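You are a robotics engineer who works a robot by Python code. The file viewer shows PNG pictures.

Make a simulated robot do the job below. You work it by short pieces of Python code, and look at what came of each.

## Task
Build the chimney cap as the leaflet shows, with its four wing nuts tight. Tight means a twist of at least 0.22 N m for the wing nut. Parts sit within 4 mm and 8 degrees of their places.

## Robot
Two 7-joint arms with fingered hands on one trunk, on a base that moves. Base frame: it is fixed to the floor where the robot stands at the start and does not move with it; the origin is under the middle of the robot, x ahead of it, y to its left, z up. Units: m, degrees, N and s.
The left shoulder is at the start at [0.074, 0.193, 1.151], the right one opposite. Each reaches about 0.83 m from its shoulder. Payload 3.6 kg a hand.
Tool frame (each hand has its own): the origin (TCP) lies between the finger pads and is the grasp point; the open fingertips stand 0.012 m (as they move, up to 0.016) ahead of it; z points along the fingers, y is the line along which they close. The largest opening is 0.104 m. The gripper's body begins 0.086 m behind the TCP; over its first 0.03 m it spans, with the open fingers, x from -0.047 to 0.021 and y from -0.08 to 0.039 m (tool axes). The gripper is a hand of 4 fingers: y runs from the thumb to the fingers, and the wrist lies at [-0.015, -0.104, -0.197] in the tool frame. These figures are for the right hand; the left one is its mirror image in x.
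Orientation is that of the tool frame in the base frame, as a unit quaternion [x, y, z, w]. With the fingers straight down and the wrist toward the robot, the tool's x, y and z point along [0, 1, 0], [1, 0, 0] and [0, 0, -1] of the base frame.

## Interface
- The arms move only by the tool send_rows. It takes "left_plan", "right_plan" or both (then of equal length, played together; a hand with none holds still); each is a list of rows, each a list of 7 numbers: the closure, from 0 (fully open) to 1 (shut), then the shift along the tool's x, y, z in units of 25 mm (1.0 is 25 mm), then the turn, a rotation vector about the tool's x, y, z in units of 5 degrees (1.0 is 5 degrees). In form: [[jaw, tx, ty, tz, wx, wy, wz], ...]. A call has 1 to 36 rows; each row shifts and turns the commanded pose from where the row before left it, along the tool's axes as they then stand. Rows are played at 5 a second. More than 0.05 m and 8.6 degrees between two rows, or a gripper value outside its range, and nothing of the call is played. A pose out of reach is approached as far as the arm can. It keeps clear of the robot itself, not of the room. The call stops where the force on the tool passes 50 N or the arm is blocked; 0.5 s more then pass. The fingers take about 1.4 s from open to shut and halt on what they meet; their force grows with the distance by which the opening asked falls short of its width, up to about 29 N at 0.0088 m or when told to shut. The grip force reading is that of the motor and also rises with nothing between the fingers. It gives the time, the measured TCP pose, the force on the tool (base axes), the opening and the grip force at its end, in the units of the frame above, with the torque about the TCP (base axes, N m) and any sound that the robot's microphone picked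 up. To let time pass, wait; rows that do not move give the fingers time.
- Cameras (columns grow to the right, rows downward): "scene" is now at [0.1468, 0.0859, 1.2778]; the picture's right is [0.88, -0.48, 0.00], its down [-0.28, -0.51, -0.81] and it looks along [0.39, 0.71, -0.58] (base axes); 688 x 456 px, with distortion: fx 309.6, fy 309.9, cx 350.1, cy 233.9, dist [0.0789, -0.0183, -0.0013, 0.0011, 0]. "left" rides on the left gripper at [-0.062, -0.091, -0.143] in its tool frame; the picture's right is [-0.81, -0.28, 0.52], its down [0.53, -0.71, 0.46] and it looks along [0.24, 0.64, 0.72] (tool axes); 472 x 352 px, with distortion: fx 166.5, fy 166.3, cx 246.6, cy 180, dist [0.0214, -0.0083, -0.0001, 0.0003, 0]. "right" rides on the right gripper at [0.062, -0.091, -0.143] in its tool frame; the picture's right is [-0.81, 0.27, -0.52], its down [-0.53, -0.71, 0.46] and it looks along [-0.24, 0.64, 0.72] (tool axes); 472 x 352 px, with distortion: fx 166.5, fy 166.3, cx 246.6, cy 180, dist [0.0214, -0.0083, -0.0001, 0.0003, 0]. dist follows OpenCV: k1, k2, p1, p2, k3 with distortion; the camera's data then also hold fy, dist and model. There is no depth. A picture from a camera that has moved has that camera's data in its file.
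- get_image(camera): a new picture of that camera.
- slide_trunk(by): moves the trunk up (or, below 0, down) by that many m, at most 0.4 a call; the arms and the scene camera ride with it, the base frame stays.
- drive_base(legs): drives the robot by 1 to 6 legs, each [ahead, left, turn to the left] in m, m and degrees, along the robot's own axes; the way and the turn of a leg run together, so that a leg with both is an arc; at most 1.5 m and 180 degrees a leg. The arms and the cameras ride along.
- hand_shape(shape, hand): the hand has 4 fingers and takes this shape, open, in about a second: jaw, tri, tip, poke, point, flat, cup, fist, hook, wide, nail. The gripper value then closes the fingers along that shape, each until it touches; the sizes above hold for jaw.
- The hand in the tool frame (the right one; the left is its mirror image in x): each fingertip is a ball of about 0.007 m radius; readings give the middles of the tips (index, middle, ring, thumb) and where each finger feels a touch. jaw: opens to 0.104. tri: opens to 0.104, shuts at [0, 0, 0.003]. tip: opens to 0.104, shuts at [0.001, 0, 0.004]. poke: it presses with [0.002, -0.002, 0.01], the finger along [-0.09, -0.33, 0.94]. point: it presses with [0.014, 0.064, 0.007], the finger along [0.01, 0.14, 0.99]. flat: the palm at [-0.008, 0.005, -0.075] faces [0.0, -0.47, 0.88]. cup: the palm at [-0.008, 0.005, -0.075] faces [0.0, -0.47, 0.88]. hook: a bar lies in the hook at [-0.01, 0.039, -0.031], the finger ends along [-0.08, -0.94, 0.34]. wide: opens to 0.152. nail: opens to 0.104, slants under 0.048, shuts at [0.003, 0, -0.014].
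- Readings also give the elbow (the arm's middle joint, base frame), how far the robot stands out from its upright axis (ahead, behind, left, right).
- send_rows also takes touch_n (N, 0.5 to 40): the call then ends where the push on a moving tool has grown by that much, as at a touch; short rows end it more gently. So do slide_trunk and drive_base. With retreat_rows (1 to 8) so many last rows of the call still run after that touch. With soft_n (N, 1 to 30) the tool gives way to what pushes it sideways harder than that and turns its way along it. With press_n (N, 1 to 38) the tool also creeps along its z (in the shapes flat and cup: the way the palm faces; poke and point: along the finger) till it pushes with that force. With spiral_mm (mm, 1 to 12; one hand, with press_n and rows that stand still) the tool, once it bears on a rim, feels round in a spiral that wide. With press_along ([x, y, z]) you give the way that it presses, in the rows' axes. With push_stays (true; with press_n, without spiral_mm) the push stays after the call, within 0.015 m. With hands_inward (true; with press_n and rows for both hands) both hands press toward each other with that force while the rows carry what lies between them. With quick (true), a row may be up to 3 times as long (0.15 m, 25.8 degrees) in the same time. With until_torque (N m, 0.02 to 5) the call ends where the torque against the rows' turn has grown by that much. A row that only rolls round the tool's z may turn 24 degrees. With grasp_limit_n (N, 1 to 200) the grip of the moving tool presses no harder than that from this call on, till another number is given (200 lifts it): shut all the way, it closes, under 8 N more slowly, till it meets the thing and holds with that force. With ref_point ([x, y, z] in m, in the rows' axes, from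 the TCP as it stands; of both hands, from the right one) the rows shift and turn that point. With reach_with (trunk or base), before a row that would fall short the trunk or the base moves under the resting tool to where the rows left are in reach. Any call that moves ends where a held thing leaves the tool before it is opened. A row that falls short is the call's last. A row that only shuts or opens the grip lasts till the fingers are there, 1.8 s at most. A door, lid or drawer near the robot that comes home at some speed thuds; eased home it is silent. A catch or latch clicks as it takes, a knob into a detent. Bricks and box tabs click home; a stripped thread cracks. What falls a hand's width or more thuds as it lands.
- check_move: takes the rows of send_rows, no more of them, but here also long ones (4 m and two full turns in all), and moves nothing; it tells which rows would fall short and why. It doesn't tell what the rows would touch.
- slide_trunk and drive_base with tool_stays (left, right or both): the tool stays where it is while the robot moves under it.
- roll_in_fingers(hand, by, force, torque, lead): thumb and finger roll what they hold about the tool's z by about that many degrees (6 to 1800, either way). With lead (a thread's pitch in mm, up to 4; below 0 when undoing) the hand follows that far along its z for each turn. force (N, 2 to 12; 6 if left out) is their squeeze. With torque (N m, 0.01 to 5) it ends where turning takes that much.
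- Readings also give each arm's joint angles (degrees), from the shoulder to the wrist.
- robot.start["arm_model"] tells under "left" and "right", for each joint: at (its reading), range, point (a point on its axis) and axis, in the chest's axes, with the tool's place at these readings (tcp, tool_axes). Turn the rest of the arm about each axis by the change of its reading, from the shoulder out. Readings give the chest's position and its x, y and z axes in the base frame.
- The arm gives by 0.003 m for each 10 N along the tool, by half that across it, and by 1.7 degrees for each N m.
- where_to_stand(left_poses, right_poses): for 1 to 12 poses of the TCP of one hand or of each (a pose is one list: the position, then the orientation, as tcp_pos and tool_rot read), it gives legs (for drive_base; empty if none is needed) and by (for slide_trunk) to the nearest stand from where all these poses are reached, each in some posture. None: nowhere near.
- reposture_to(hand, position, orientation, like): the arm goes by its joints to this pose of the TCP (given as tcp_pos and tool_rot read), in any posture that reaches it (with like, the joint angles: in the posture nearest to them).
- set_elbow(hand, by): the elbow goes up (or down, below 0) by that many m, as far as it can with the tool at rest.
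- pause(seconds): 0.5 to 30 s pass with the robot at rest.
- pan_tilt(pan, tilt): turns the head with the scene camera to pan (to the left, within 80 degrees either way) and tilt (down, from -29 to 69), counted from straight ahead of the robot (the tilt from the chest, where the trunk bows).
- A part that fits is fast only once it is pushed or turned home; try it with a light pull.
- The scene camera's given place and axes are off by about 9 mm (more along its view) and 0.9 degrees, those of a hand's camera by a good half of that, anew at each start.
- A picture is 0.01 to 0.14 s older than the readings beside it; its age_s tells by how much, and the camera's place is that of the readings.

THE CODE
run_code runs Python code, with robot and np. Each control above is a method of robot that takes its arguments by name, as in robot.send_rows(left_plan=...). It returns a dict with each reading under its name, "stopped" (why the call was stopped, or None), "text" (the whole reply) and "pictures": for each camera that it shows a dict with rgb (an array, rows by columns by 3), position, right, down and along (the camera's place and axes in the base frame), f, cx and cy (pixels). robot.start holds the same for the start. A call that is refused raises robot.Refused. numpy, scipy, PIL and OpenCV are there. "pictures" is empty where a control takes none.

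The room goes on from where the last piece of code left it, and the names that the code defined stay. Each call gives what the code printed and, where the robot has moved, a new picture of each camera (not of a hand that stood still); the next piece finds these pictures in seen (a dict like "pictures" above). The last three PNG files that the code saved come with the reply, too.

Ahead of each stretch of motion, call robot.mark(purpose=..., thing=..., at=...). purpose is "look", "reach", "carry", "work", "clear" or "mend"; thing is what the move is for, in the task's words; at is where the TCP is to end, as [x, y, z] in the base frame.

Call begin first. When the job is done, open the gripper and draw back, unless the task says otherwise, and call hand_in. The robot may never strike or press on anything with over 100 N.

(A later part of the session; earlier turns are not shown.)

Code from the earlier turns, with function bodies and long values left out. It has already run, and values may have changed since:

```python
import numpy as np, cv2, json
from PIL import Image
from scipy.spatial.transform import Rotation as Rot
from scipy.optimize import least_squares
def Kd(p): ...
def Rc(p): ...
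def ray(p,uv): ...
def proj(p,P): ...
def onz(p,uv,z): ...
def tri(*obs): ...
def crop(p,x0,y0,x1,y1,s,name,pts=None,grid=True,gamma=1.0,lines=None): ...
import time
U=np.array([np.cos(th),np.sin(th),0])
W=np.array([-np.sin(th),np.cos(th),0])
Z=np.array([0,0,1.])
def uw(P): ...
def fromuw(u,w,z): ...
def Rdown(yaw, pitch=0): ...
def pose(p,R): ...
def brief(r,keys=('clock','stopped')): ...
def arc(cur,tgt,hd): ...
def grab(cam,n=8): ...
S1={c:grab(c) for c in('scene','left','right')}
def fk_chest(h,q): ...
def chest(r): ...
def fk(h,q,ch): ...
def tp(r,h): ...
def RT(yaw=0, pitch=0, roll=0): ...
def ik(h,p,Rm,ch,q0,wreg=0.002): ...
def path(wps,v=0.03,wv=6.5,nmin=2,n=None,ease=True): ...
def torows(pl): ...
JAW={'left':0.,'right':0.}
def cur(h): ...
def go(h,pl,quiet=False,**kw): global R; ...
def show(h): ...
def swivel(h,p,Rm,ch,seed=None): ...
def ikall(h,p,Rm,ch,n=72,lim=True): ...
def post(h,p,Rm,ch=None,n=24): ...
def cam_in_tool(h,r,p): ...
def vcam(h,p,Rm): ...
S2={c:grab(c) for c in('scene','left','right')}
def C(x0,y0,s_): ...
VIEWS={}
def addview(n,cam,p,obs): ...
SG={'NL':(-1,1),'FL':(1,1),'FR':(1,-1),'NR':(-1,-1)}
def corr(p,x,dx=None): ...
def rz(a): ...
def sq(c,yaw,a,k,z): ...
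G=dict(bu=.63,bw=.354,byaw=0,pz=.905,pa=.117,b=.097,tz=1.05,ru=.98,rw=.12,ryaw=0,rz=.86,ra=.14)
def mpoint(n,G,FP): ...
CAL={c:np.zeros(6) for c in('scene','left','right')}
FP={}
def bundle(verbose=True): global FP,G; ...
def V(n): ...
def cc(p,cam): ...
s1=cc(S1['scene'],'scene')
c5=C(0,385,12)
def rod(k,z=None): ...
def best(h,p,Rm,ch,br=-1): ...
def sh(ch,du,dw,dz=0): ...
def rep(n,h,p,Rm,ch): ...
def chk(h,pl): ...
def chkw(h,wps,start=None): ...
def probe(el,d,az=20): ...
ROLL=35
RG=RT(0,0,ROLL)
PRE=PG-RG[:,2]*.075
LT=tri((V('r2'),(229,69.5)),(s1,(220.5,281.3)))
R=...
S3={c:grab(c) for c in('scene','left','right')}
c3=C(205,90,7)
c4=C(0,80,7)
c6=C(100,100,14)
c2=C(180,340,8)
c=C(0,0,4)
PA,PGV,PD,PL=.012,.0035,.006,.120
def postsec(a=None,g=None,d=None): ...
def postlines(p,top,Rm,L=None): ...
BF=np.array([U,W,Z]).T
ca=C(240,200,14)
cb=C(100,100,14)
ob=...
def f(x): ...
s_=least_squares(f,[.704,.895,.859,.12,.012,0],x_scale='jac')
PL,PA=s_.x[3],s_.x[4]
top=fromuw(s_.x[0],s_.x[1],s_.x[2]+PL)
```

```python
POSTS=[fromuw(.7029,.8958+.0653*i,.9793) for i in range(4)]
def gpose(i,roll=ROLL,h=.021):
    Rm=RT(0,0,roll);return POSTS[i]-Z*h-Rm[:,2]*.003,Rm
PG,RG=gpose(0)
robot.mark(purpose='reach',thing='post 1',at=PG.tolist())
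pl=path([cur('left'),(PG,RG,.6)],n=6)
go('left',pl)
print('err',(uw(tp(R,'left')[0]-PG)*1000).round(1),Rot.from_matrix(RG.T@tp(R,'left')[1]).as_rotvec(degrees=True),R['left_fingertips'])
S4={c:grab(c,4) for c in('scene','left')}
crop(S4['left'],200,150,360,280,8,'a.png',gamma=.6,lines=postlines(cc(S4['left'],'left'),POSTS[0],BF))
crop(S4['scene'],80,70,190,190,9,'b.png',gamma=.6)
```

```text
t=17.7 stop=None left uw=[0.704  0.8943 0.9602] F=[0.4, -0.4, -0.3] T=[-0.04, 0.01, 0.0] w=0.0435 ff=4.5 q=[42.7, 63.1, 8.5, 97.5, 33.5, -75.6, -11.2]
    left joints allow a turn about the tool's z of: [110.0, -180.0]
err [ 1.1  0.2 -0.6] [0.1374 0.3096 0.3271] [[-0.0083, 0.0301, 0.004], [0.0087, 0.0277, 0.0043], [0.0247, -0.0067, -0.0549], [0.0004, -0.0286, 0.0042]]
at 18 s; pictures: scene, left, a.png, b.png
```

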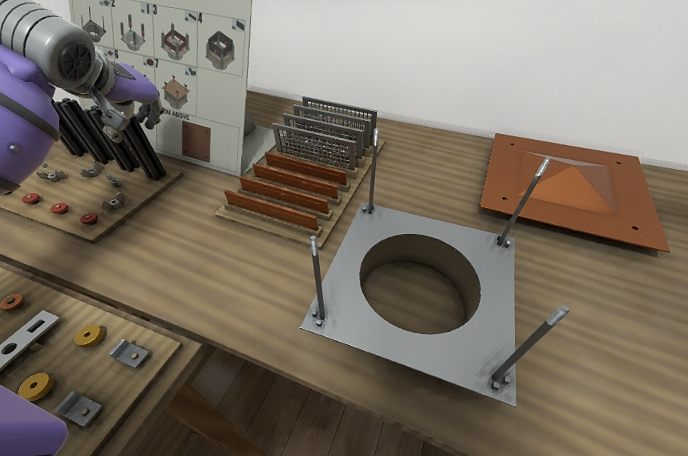

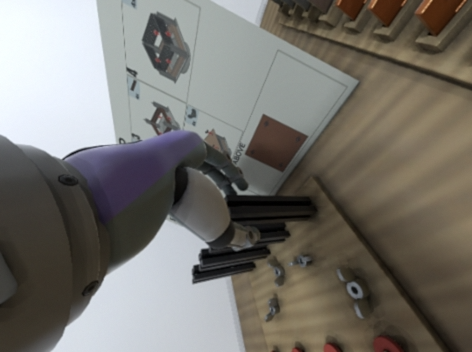

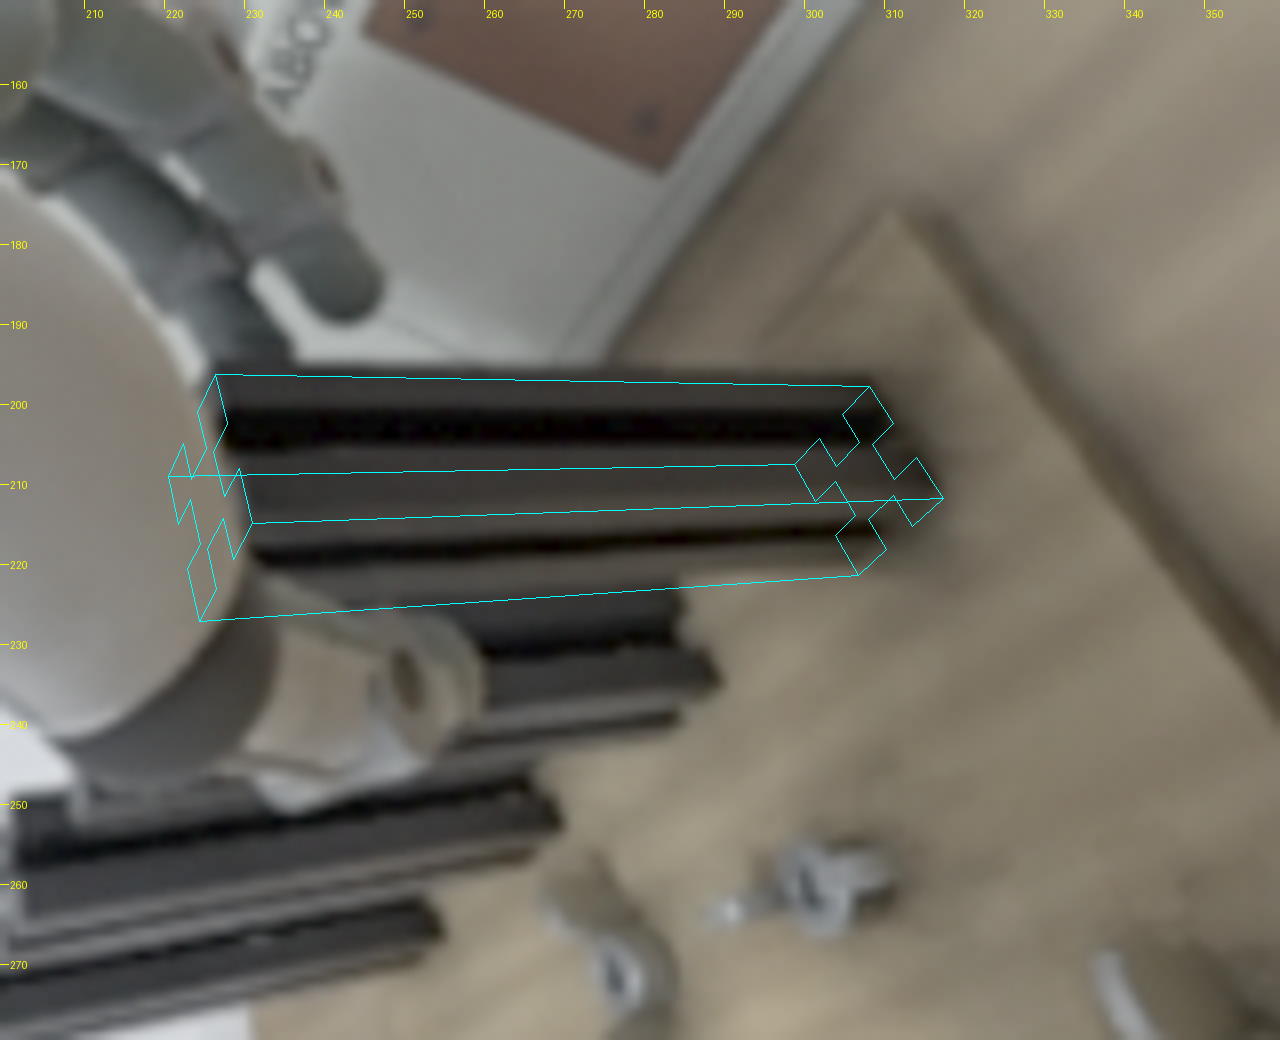

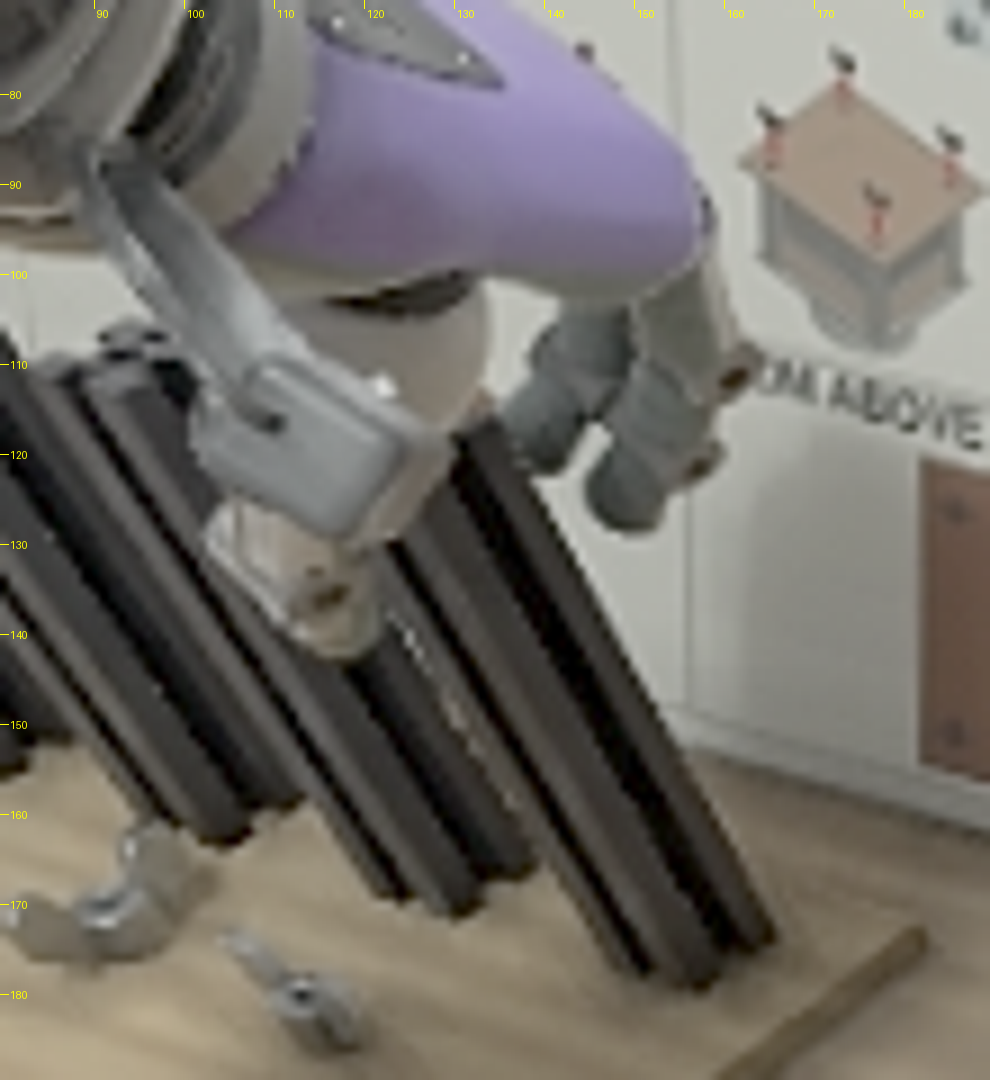

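```python
CMD={'left':(PG,RG)}
go('left',[[1,0,0,0,0,0,0]],grasp_limit_n=20);print(R['left_fingertips'])
S5={c:grab(c,4) for c in('scene','left')}
crop(S5['left'],200,150,360,280,8,'a.png',gamma=.6,lines=postlines(cc(S5['left'],'left'),POSTS[0],BF))
crop(S5['scene'],80,70,190,190,9,'b.png',gamma=.6)
```

```text
t=19.2 stop=None left uw=[0.704  0.8944 0.9602] F=[0.2, -0.8, 0.4] T=[0.02, -0.01, 0.0] w=0.019 ff=19.6 q=[42.6, 63.1, 8.6, 97.5, 33.5, -75.5, -11.2]
    left_mean force: [-0.06, 0.01, 0.14]
    left_touch: [[-0.0098, 0.0104, 0.0039], [0.0077, 0.0101, 0.0043], -, [-0.0006, -0.0143, 0.002]]
    right_mean force: [-0.24, -0.02, -0.1]
    left joints allow a turn about the tool's z of: [110.0, -180.0]
[[-0.009, 0.0151, 0.0038], [0.0082, 0.0147, 0.0037], [0.0248, -0.0071, -0.0569], [0.0005, -0.0174, 0.003]]
at 19 s; pictures: scene, left, a.png, b.png
```

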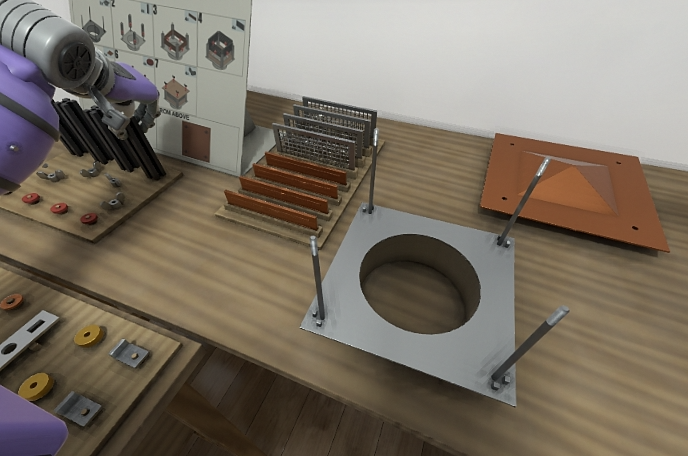

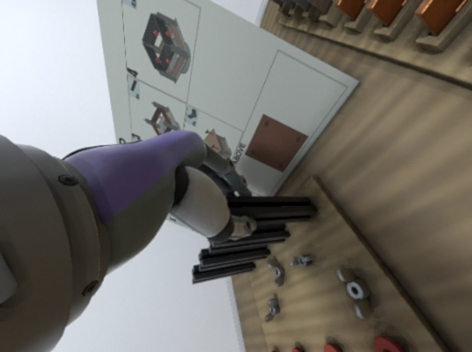

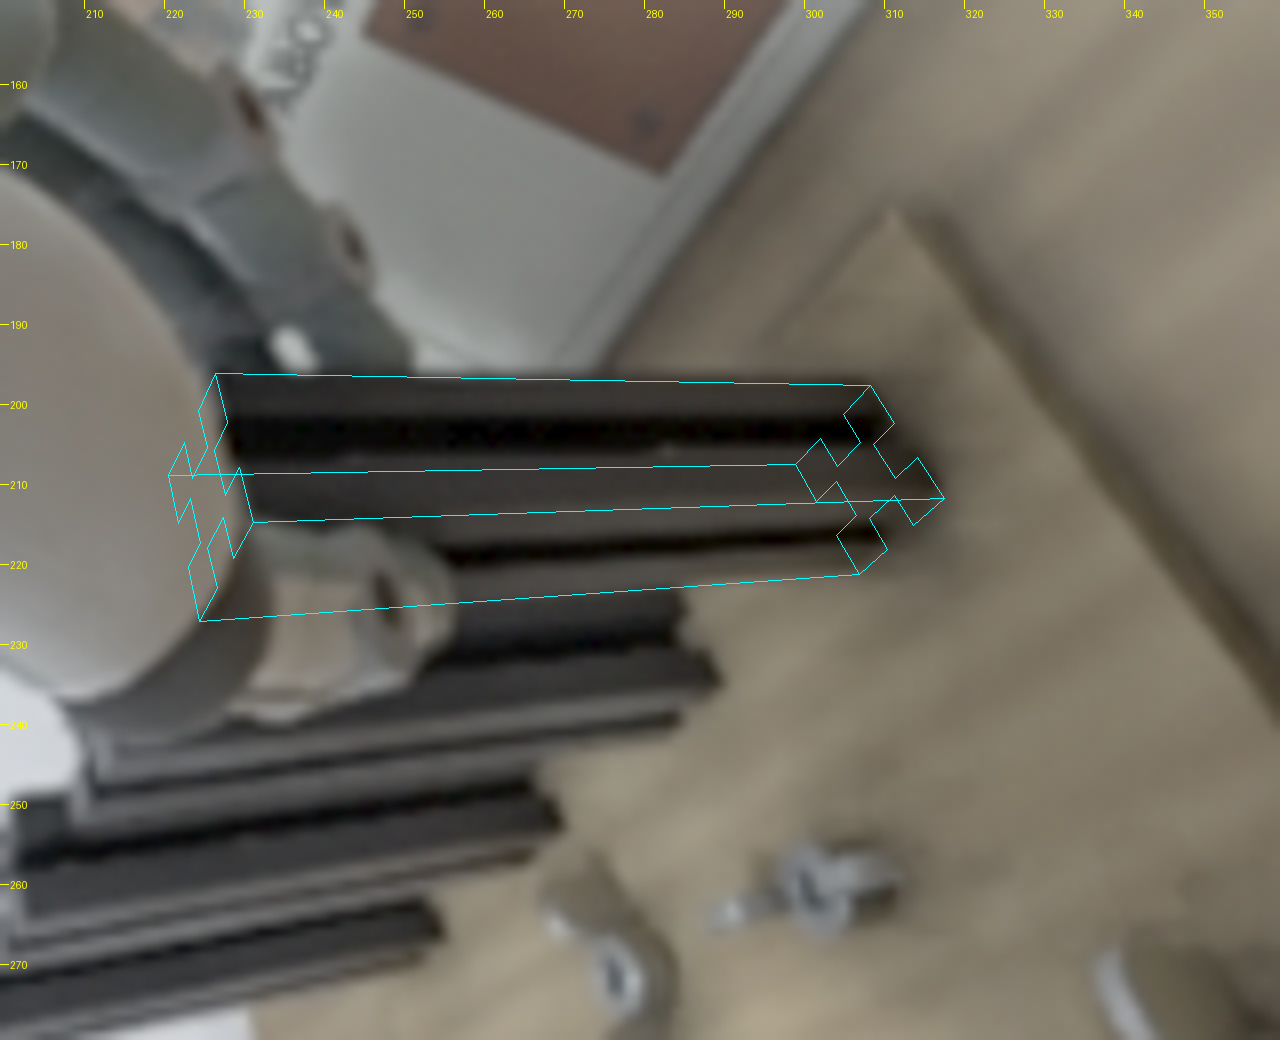

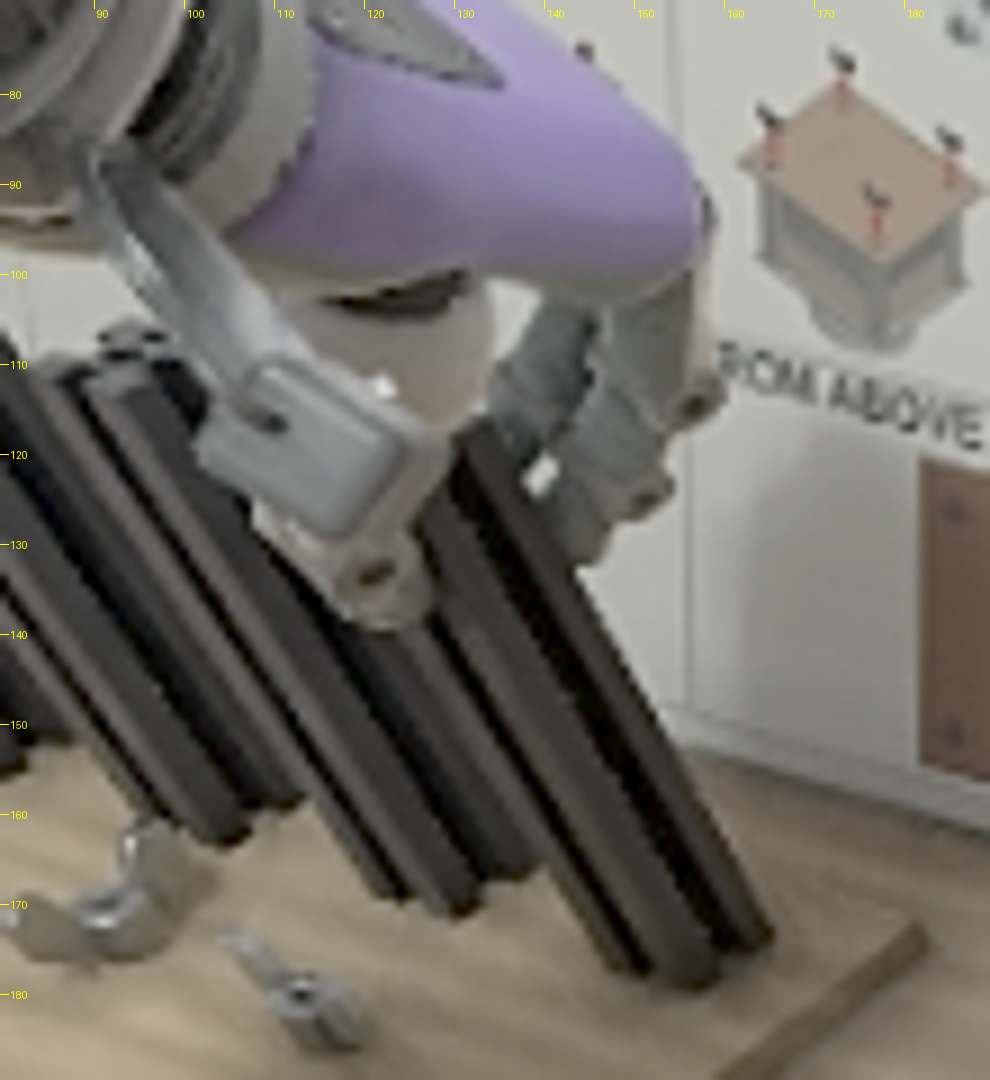

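```python
def inhand(P,Rm=None,h='left'):
    p,Rt=tp(R,h);return (Rt.T@(P-p),Rt.T@(BF if Rm is None else Rm))
BOT=inhand(POSTS[0]-Z*PL-U*.001)
def armclear(h='left'):
    ch=chest(R);_,_,pts=fk(h,R[h+'_joint angles'],ch);E,Wr,S_=pts[3],pts[5],pts[1]
    seg=np.vstack([np.linspace(S_,E,15),np.linspace(E,Wr,15)])
    d={k:min(np.linalg.norm(seg-rod(k,z),axis=1).min() for z in(1.055,1.02,.98,.94)) for k in SG}
    print('   elbow',uw(E).round(3),'wrist',uw(Wr).round(3),'axis-to-rod',{k:round(float(v),3) for k,v in d.items()})
def place_pose(k,yaw,zb,B=None):
    B=B or BOT;Rm=RT(yaw+G['byaw'],0,ROLL);return rod(k,zb)-Rm@B[0],Rm
p0,R0_,j=cur('left');T=place_pose('FL',-90,1.066)
pl=path([(p0,R0_,1),(p0+Z*.05,R0_,1)],n=4)[:-1]+path([(p0+Z*.05,R0_,1),(fromuw(.69,.80,1.10),RT(-25,0,ROLL),1),(fromuw(.705,.58,1.18),RT(-72,0,ROLL),1),(T[0],T[1],1)],v=.035,wv=7)
print(len(pl));r_=chk('left',pl)
if 'every row' in r_['text']:
    robot.mark(purpose='carry',thing='post 1',at=T[0].tolist())
    go('left',pl);armclear()
    S6={c:grab(c,6) for c in('scene','left','right')};R6=R
```

```text
21
   CHECK: every row is in reach
t=23.7 stop=None left uw=[0.7099 0.4506 1.1683] F=[0.1, 0.5, -0.8] T=[-0.01, -0.02, -0.03] w=0.0169 ff=20.6 q=[102.0, 38.9, -24.2, 111.0, 82.9, -97.4, -39.4]
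    left_touch: [[-0.0085, 0.011, 0.0043], [0.0081, 0.0094, 0.0039], -, [-0.0003, -0.0143, 0.0035]]
    left joints allow a turn about the tool's z of: [160.0, -100.0]
   elbow [0.517 0.688 1.098] wrist [0.604 0.55  1.337] axis-to-rod {'NL': 0.208, 'FL': 0.276, 'FR': 0.413, 'NR': 0.364}
at 24 s; pictures: scene, left
```

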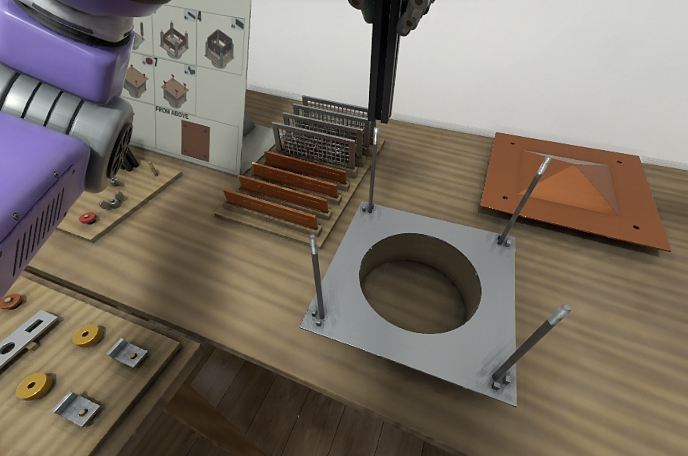

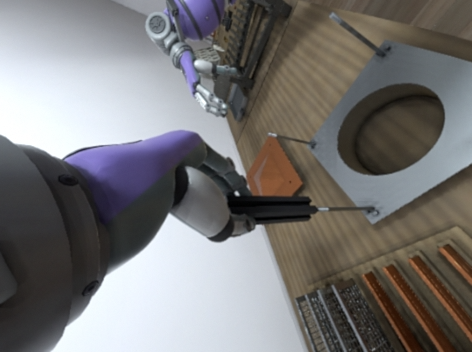

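```python
def rodlines(p,k): return [proj(p,np.linspace(rod(k,G['pz']),rod(k),5))]
def heldpost(B=None):
    B=B or BOT;p,Rt=tp(R,'left');Rm=Rt@B[1];return p+Rt@B[0]+Rm[:,2]*PL,Rm
def viewpost(S,k,ov=True):
    top,Rm=heldpost()
    for cam,fn in(('scene','a.png'),('left','b.png'),('right','c.png')):
        p=cc(S[cam],cam);pts=proj(p,[top-Rm[:,2]*.03,top-Rm[:,2]*PL,rod(k,1.03)]);lo=pts.min(0)-22;hi=pts.max(0)+22
        s_=int(min(14,1300/(hi-lo).max()))
        print(cam,'crop',int(max(0,lo[0])),int(max(0,lo[1])),s_)
        crop(S[cam],lo[0],lo[1],hi[0],hi[1],s_,fn,gamma=.6,lines=(postlines(p,top,Rm)+rodlines(p,k)) if ov else None)
viewpost(S6,'FL')
```

```text
scene crop 352 3 7
left crop 228 186 10
right crop 161 35 13
at 24 s; pictures: a.png, b.png, c.png
```

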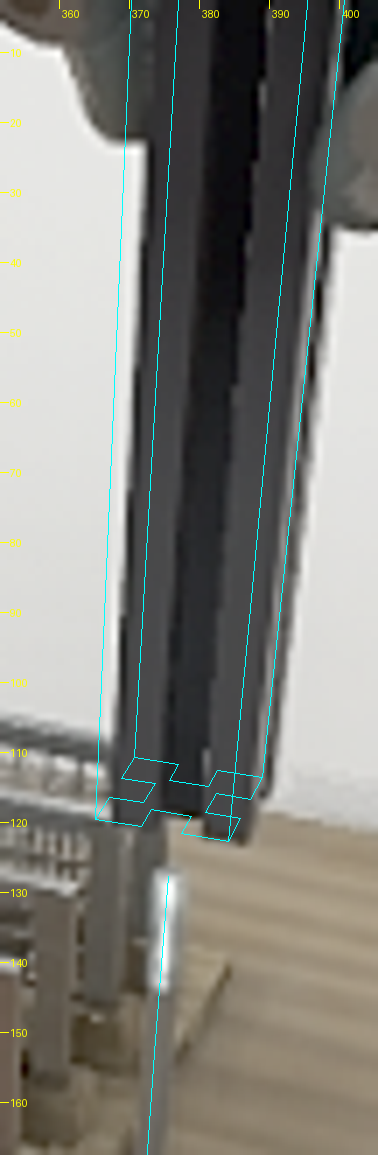

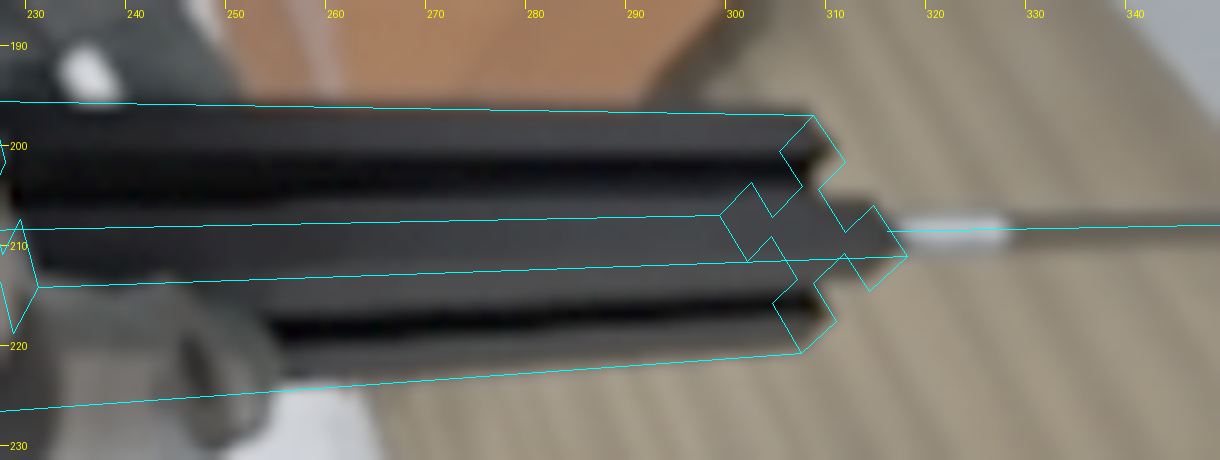

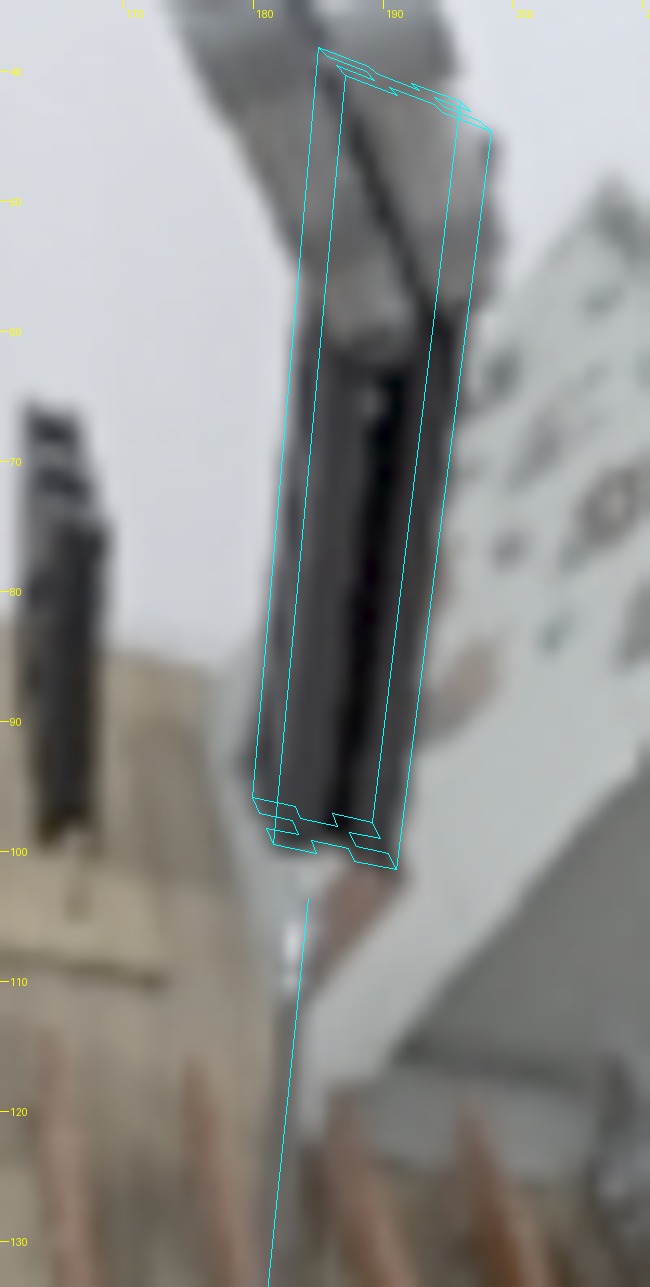

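```python
from scipy.ndimage import map_coordinates,gaussian_filter1d
def imgf(p): return p['f32'] if 'f32' in p else p['rgb'].astype(np.float32)
def sample(im,xy): return np.stack([map_coordinates(im[...,c],[xy[...,1],xy[...,0]],order=1,mode='nearest') for c in range(3)],-1)
def findedge(im,uv,tan,r,pol=0,along=1.5,minG=3.):
    tan=tan/np.linalg.norm(tan,axis=1,keepdims=True);nr=np.c_[-tan[:,1],tan[:,0]]
    s=np.arange(-r-2.5,r+2.51,.125);a=np.linspace(-along,along,5)
    xy=uv[:,None,None]+nr[:,None,None]*s[None,:,None,None]+tan[:,None,None]*a[None,None,:,None]
    pr=sample(im,xy).mean(2);g=gaussian_filter1d(pr,.6/.125,axis=1,order=1)/.125
    m=np.linalg.norm(g,axis=2)/np.sqrt(3)
    pol=np.broadcast_to(pol,(len(uv),))
    m=np.where((pol[:,None]==0)|(g.sum(2)*pol[:,None]>0),m,0)
    pk=np.zeros_like(m,bool);pk[:,1:-1]=(m[:,1:-1]>=m[:,:-2])&(m[:,1:-1]>m[:,2:])
    sc=np.where(pk&(abs(s)<=r),m*np.exp(-.5*(s/(r*1.0))**2),0);i=sc.argmax(1);k=np.arange(len(uv))
    ok=(sc[k,i]>0)&(m[k,i]>minG)&(uv[:,0]>2)&(uv[:,1]>2)&(uv[:,0]<im.shape[1]-3)&(uv[:,1]<im.shape[0]-3)
    return uv+nr*s[i][:,None],nr,ok,m[k,i]
def efit(views,edges,x0,sig,rs=(3.5,2,1.2),vs=(.0008,.15),extra=None,draw=None,verbose=True,es=.35):
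    """views: {name:(pic_corrected)}; edges(x,name,campos)-> list of (P0,P1,n,inside_pt or None,pol,group)"""
    names=list(views);nx=len(x0);x0=np.array(x0,float);sig=np.array(sig,float)
    groups=sorted({(v,e[5]) for v in names for e in edges(x0,v,views[v]['position']) if e[5]})
    X=np.r_[x0,np.zeros(6*len(names)+len(groups))]
    def geo(X,v):
        p=corr(views[v],X[nx+6*names.index(v):][:6]);E=edges(X[:nx],v,views[v]['position'])
        P=np.vstack([np.linspace(e[0],e[1],e[2]) for e in E]);return p,E,P
    for r in rs:
        M={}
        for v in names:
            p,E,P=geo(X,v);D=np.vstack([np.tile((e[1]-e[0])/np.linalg.norm(e[1]-e[0]),(e[2],1)) for e in E])
            uv=proj(p,P);tan=proj(p,P+D*1e-3)-uv;nr=np.c_[-tan[:,1],tan[:,0]]
            ins=np.vstack([np.linspace(e[0],e[1],e[2])+(np.zeros(3) if e[3] is None else e[3]*1e-3) for e in E])
            out=-np.sign(((proj(p,ins)-uv)*nr).sum(1))   # +1: normal points outward
            pol=np.concatenate([[e[4]]*e[2] for e in E])*out
            gi=np.concatenate([[groups.index((v,e[5])) if e[5] else -1]*e[2] for e in E])
            dil=np.r_[X[nx+6*len(names):],0][gi]*out
            nn=nr/np.linalg.norm(nr,axis=1,keepdims=True)
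            m,nn,ok,st_=findedge(imgf(views[v]),uv+nn*dil[:,None],tan,r,pol)
            M[v]=(m,nn,ok,out,gi,np.clip(st_/15,.2,1))
        def f(X,rep=False):
            res=[]
            for v in names:
                p,E,P=geo(X,v);m,nn,ok,out,gi,w=M[v]
                e=((proj(p,P)-m)*nn).sum(1)+np.r_[X[nx+6*len(names):],0][gi]*out
                if rep:
                    i=0;o=[]
                    for ed in E: k=ok[i:i+ed[2]];o.append(f"{np.median(e[i:i+ed[2]][k]):.2f}({k.sum()})" if k.any() else '-');i+=ed[2]
                    print('  ',v,'rms %.2f'%e[ok].std(),' '.join(o),'dv',(X[nx+6*names.index(v):][:3]*1000).round(1),np.degrees(X[nx+6*names.index(v)+3:][:3]).round(2))
                res.append((e*w)[ok]/es);res.append(X[nx+6*names.index(v):][:6]/np.r_[[vs[0]]*3,[np.radians(vs[1])]*3])
            res.append((X[:nx]-x0)/sig);res.append(X[nx+6*len(names):]/.4)
            if extra: res.append(extra(X[:nx],{v:corr(views[v],X[nx+6*names.index(v):][:6]) for v in names}))
            return np.concatenate(res)
        sc=np.r_[sig,np.tile(np.r_[[vs[0]]*3,[np.radians(vs[1])]*3],len(names)),[.4]*len(groups)]
        s_=least_squares(lambda y:f(y*sc),X/sc,loss='soft_l1',f_scale=1.0,max_nfev=25,diff_step=None);X=s_.x*sc
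    if verbose: f(X,True);print('   dil',{g:round(float(d),2) for g,d in zip(groups,X[nx+6*len(names):])})
    sd=np.sqrt(np.diag(np.linalg.inv(s_.jac.T@s_.jac)))*sc
    return X[:nx],sd[:nx],{v:corr(views[v],X[nx+6*names.index(v):][:6]) for v in names},{v:M[v][0][M[v][2]] for v in names}
def rodedges(k,cp,z0=.935,z1=1.028,n=12,r=.003):
    a,b=rod(k,z0),rod(k,z1);d=np.cross(Z,a-cp);d/=np.linalg.norm(d)
    return [(a+d*r*s,b+d*r*s,n,-d*s,1,'rod'+k) for s in(1,-1)]
def siledges(bot,Rm,cp,h0,h1,n=14,grp='post'):
    cs=[Rm@np.array([i*PA,j*PA,0]) for i in(1,-1) for j in(1,-1)];d=np.cross(Rm[:,2],bot-cp);d/=np.linalg.norm(d);f_=np.cross(d,Rm[:,2])
    a=[((bot+c-cp)@d)/abs((bot+c-cp)@f_) for c in cs]
    return [(bot+cs[i]+Rm[:,2]*h0,bot+cs[i]+Rm[:,2]*h1,n,-d*s,1,grp) for i,s in((int(np.argmax(a)),1),(int(np.argmin(a)),-1))]
def fitpost(S,k,cams=('scene','left','right'),hmax={'scene':.07,'left':.068,'right':.075},rs=(3.5,2,1.2),zr=(.935,1.028)):
    top,Rm0=heldpost();bot0=top-Rm0[:,2]*PL
    def pm(x): return bot0+U*x[0]+W*x[1],Rot.from_rotvec(W*x[2]-U*x[3]).as_matrix()@Rm0
    def edges(x,v,cp):
        b,Rm=pm(x);return siledges(b,Rm,cp,.008,hmax[v])+rodedges(k,cp,*zr)
    x,sd,VV,pts=efit({c:cc(S[c],c) for c in cams},edges,[0,0,0,0],[.003,.003,.03,.03],rs=rs)
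    b,Rm=pm(x);off=uw(b-rod(k));tl=np.degrees(uw(Rm[:,2])[:2])
    print('foot-rod mm',(off*1000).round(2),'sd',(sd[:2]*1000).round(2),'tilt(top toward u,w) deg',tl.round(2),'sd',np.degrees(sd[2:]).round(2),'vs kin',(x[:2]*1000).round(2))
    ims=[]
    for c_ in cams:
        p=VV[c_];q=proj(p,[b+Rm[:,2]*.08,b,rod(k,.93)]);lo=q.min(0)-20;hi=q.max(0)+20;s_=int(min(10,1000/(hi-lo).max()))
        I=crop(S[c_],lo[0],lo[1],hi[0],hi[1],s_,'tmp.jpg',gamma=.6,pts=pts[c_],lines=postlines(p,b+Rm[:,2]*PL,Rm)[1:2]+rodlines(p,k));ims.append(I if I.height>I.width else I.rotate(-90,expand=True))
    montage(ims,'a.png');return b,Rm
def montage(ims,fn):
    M=Image.new('RGB',(sum(i.width for i in ims),max(i.height for i in ims)));x=0
    for i in ims: M.paste(i,(x,0));x+=i.width
    M.save(fn)
t0=time.time();PB=fitpost(S6,'FL');print(time.time()-t0)
```

```text
scene rms 0.19 0.03(14) -0.03(14) 0.00(8) 0.05(11) dv [-0.2  0.  -0. ] [ 0.   -0.02 -0.03]
   left rms 0.16 0.02(14) -0.03(13) -0.05(11) 0.07(12) dv [-0.  -0.2  0.1] [ 0.03 -0.01 -0.  ]
   right rms 0.29 -0.05(14) 0.01(14) 0.03(9) 0.02(4) dv [0.2 0.  0.1] [-0.01  0.1   0.01]
   dil {('left', 'post'): 0.42, ('left', 'rodFL'): -0.15, ('right', 'post'): 0.21, ('right', 'rodFL'): 0.04, ('scene', 'post'): -0.09, ('scene', 'rodFL'): -0.14}
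foot-rod mm [ 1.9  -2.38 13.4 ] sd [0.36 0.23] tilt(top toward u,w) deg [0.75 0.24] sd [0.34 0.21] vs kin [ 0.38 -1.73]
2.728959083557129
at 24 s; pictures: a.png
```

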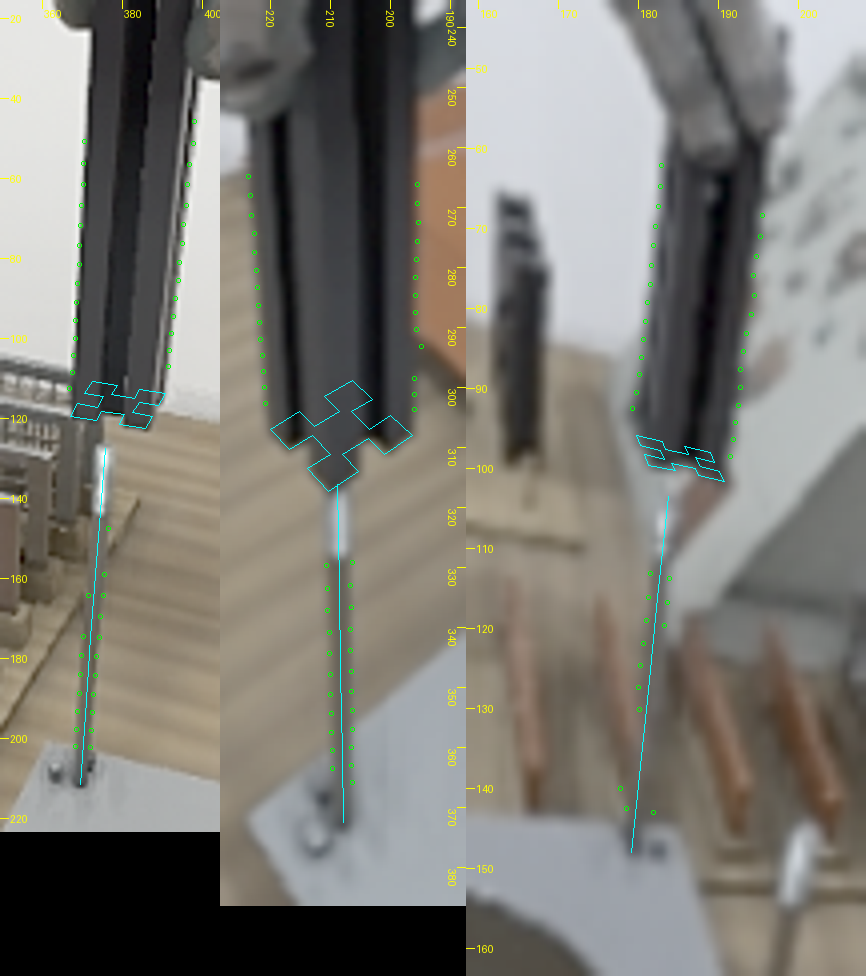

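```python
def movepart(b,Rm,bt,Rt_,n=3,h='left',gain=1.,jaw=None,**kw):
    p,Rh=tp(R,h);D=Rot.from_rotvec(Rot.from_matrix(Rt_@Rm.T).as_rotvec()*gain).as_matrix()
    j=JAW[h] if jaw is None else jaw
    return path([(p,Rh,JAW[h]),(bt+D@(p-b),D@Rh,j)],n=n)
def upright(Rm): return Rot.align_vectors([Z],[Rm[:,2]])[0].as_matrix()@Rm
BOT=inhand(*PB)
pl=movepart(*PB,rod('FL',1.058),upright(PB[1]),n=3,gain=.8)
robot.mark(purpose='carry',thing='post 1',at=place_pose('FL',-90,G['pz'])[0].tolist())
go('left',pl)
S7={c:grab(c,6) for c in('scene','left','right')}
PB=fitpost(S7,'FL',rs=(2,1.2))
```

```text
t=24.6 stop=None left uw=[0.7067 0.4536 1.1579] F=[-0.4, 0.1, -1.2] T=[0.02, 0.01, 0.02] w=0.0169 ff=19.7 q=[99.8, 40.0, -23.5, 113.1, 82.6, -96.3, -39.7]
    left_touch: [[-0.0093, 0.0104, 0.0039], [0.0083, 0.0104, 0.0038], -, [-0.0006, -0.013, 0.0026]]
    left joints allow a turn about the tool's z of: [160.0, -100.0]
   scene rms 0.10 -0.01(14) -0.02(14) 0.02(7) -0.02(11) dv [-0.2  0.  -0. ] [-0.   -0.03 -0.02]
   left rms 0.13 0.01(14) 0.05(13) -0.04(11) -0.03(12) dv [-0.  -0.8  0.2] [0.04 0.   0.08]
   right rms 0.30 0.01(14) 0.05(14) 0.05(9) 0.08(5) dv [0.2 0.  0.1] [-0.01  0.08  0.02]
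   dil {('left', 'post'): 0.34, ('left', 'rodFL'): -0.08, ('right', 'post'): 0.23, ('right', 'rodFL'): 0.0, ('scene', 'post'): -0.11, ('scene', 'rodFL'): -0.09}
foot-rod mm [0.93 0.31 3.02] sd [0.36 0.23] tilt(top toward u,w) deg [-0.49  0.39] sd [0.33 0.21] vs kin [ 1.26 -0.14]
at 25 s; pictures: scene, left, a.png
```

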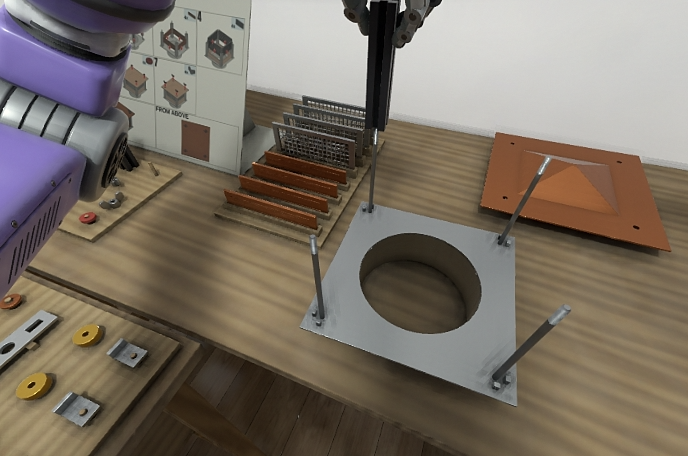

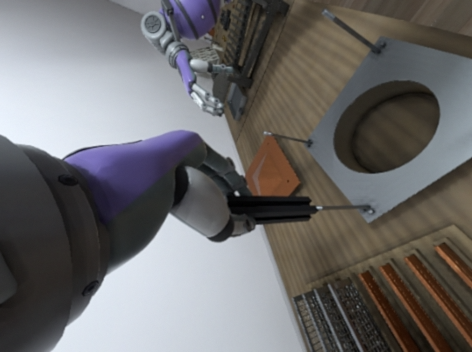

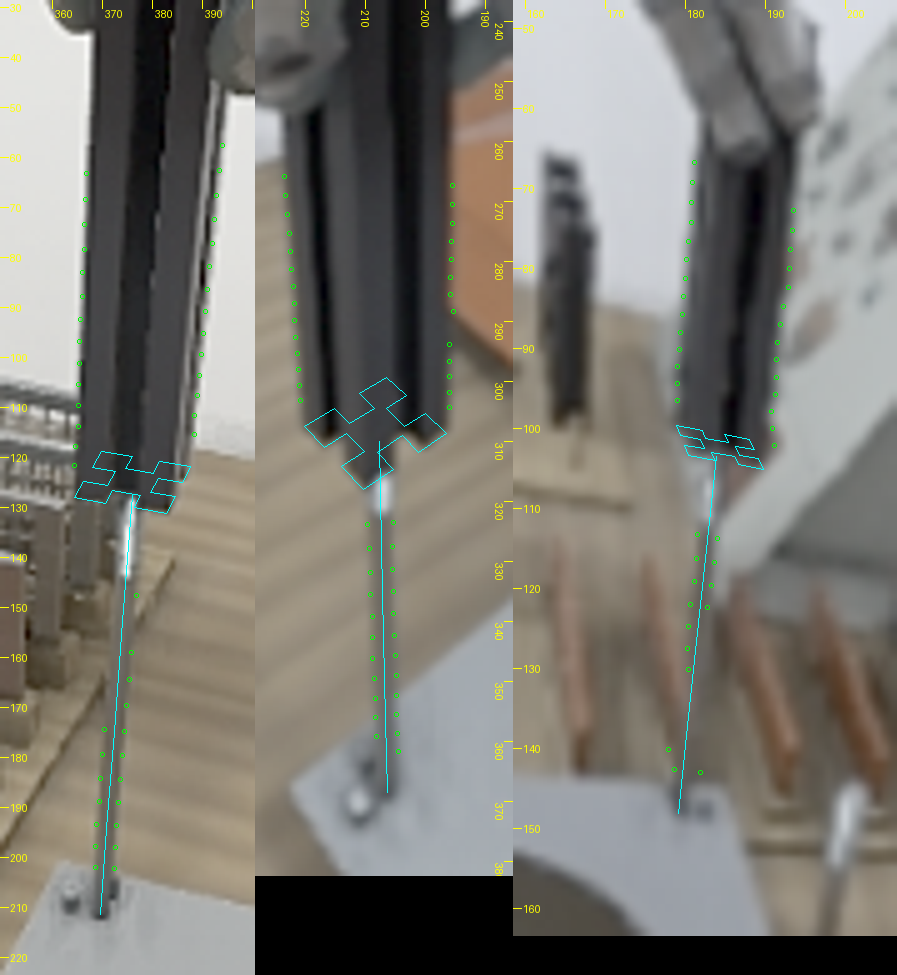

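```python
def shift(h,ds,jaw=None):
    p,Rh=tp(R,h);j=JAW[h] if jaw is None else jaw
    return [[float(j)]+[float(x) for x in Rh.T@(BF@np.array(d,float))/.025]+[0.,0.,0.] for d in ds]
BOT=inhand(*PB)
go('left',shift('left',[(-.0008,-.0003,-.0005),(0,0,-.002),(0,0,-.003),(0,0,-.004),(0,0,-.005),(0,0,-.005)]),touch_n=3)
def foot(k): 
    top,Rm=heldpost();print('   foot rel. rod tip mm',(uw(top-Rm[:,2]*PL-rod(k))*1000).round(1))
foot('FL')
```

```text
t=26.2 stop=None left uw=[0.7057 0.4522 1.1379] F=[0.8, 0.5, -1.3] T=[0.0, 0.06, -0.03] w=0.0169 ff=20.0 q=[95.9, 41.1, -23.2, 115.7, 81.4, -94.3, -39.9]
    left_touch: [[-0.0089, 0.0114, 0.0037], [0.0077, 0.0092, 0.0038], -, [-0.0003, -0.0142, 0.003]]
    left joints allow a turn about the tool's z of: [160.0, -100.0]
   foot rel. rod tip mm [ -0.2  -0.8 -17. ]
at 26 s; pictures: scene, left
```

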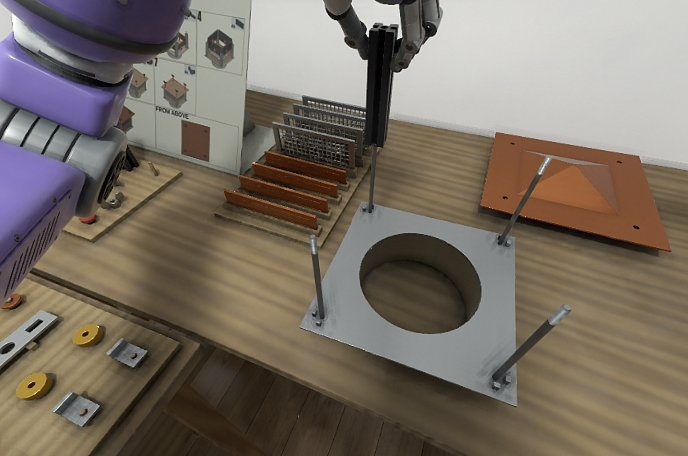

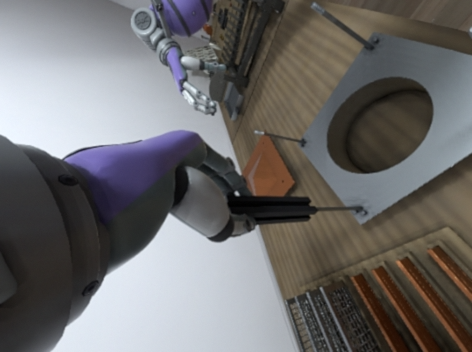

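```python
go('left',shift('left',[(0,0,-.0125)]*9+[(0,0,-.004)]*4),touch_n=5);foot('FL');armclear()
S8={c:grab(c,4) for c in('scene','left','right')}
def cropat(S,cam,P,rad,s_,fn,**kw):
    p=cc(S[cam],cam);u,v=proj(p,P);return crop(S[cam],u-rad,v-rad,u+rad,v+rad,s_,fn,**kw)
def feet(S,k,fn='a.png'):
    ims=[]
    for cam in S:
        p=cc(S[cam],cam);ims.append(cropat(S,cam,rod(k,G['pz']+.008),22,11,'tmp.jpg',gamma=.6,lines=postlines(p,rod(k,G['pz']+PL),BF@Rot.from_euler('z',G['byaw'],degrees=True).as_matrix())[1:2]))
    montage(ims,fn)
feet(S8,'FL')
```

```text
t=32.2 stop=stopped in row 13 (left hand): the force on the tool changed by as much as was asked; the commanded pose now lies on the row's line, as far along as the tool got left uw=[0.707  0.4518 1.0154] F=[1.3, -0.5, 0.8] T=[-0.02, 0.02, -0.02] w=0.0169 ff=19.7 q=[72.3, 45.2, -22.0, 123.3, 71.9, -80.9, -46.7]
    left_touch: [[-0.0085, 0.0101, 0.0035], [0.0079, 0.0104, 0.0037], -, [0.0006, -0.0142, 0.002]]
    left joints allow a turn about the tool's z of: [210.0, -180.0]
    stopped in row 13 (left hand): the force on the tool changed by as much as was asked; the commanded pose now lies on the row's line, as far along as the tool got
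   foot rel. rod tip mm [   1.3   -1.4 -139.5]
   elbow [0.444 0.717 1.004] wrist [0.598 0.552 1.185] axis-to-rod {'NL': 0.175, 'FL': 0.197, 'FR': 0.338, 'NR': 0.331}
at 32 s; pictures: scene, left, a.png
```

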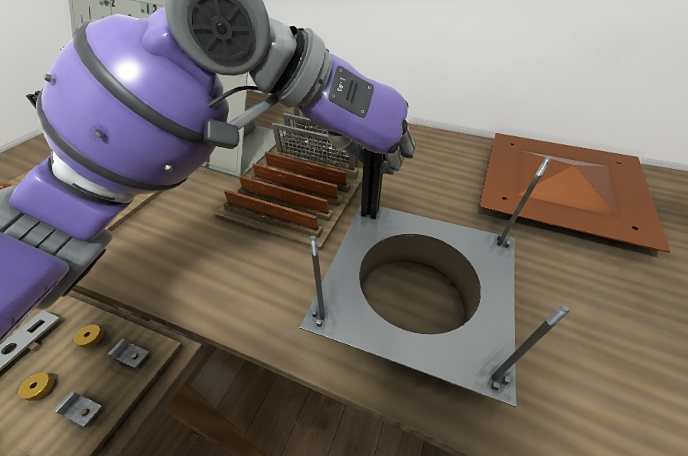

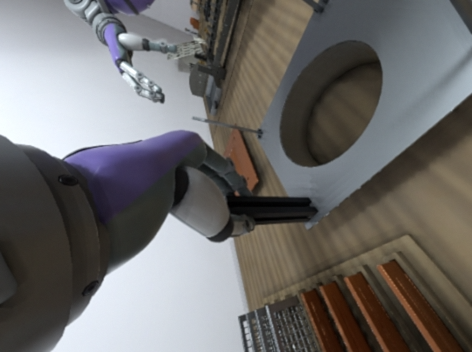

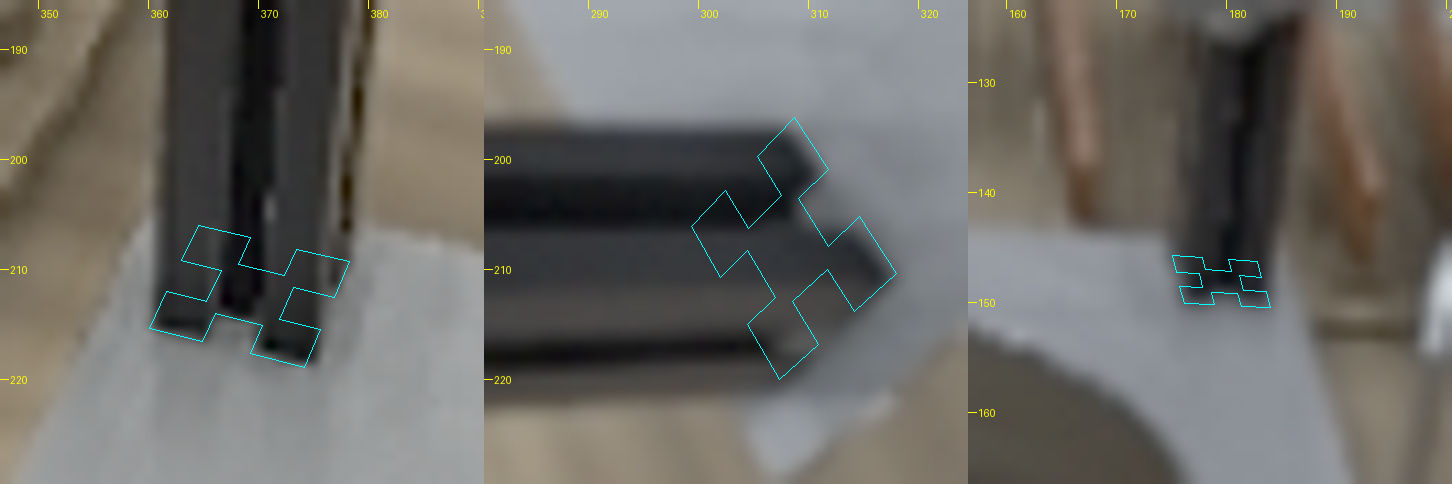

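```python
def release_and_fetch(i,via,back=.06,dry=False):
    p0,R0_,j=cur('left');PG,RG=gpose(i)
    pl=path([(p0,R0_,.6),(p0-R0_[:,2]*back*.5+Z*.012,R0_,.6),(p0-R0_[:,2]*back+Z*.04,R0_,.6)]+[(a,b,.6) for a,b in via]+[(PG-RG[:,2]*.07+Z*.005,RG,.6),(PG-RG[:,2]*.035,RG,.6),(PG,RG,.6)],v=.034,wv=7)
    print(len(pl));r_=chk('left',pl)
    if dry or 'every row' not in r_['text']: return False
    robot.mark(purpose='clear',thing=f'post {i}',at=(p0-R0_[:,2]*back+Z*.04).tolist())
    go('left',[[.6,0,0,0,0,0,0]],quiet=True)
    robot.mark(purpose='reach',thing=f'post {i+1}',at=PG.tolist())
    go('left',pl);armclear()
    print('err',(uw(tp(R,'left')[0]-PG)*1000).round(1),Rot.from_matrix(RG.T@tp(R,'left')[1]).as_rotvec(degrees=True).round(2))
    S={c:grab(c,4) for c in('scene','left')}
    crop(S['left'],200,150,360,280,8,'a.png',gamma=.6,lines=postlines(cc(S['left'],'left'),POSTS[i],BF));return S
S9=release_and_fetch(1,[(fromuw(.68,.70,1.08),RT(-40,0,ROLL))])
```

```text
22
   CHECK: every row is in reach
t=38.3 stop=None left uw=[0.7012 0.9621 0.957 ] F=[-0.4, 0.6, -0.9] T=[-0.01, -0.04, -0.01] w=0.0412 ff=0.0 q=[44.9, 65.2, 9.6, 83.5, 39.3, -67.2, -21.7]
    left joints allow a turn about the tool's z of: [70.0, -150.0]
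   elbow [0.333 0.79  1.038] wrist [0.598 0.862 1.129] axis-to-rod {'NL': 0.275, 'FL': 0.429, 'FR': 0.52, 'NR': 0.373}
err [-1.7  2.7 -3.8] [ 0.05 -0.22  0.33]
at 38 s; pictures: scene, left, a.png
```

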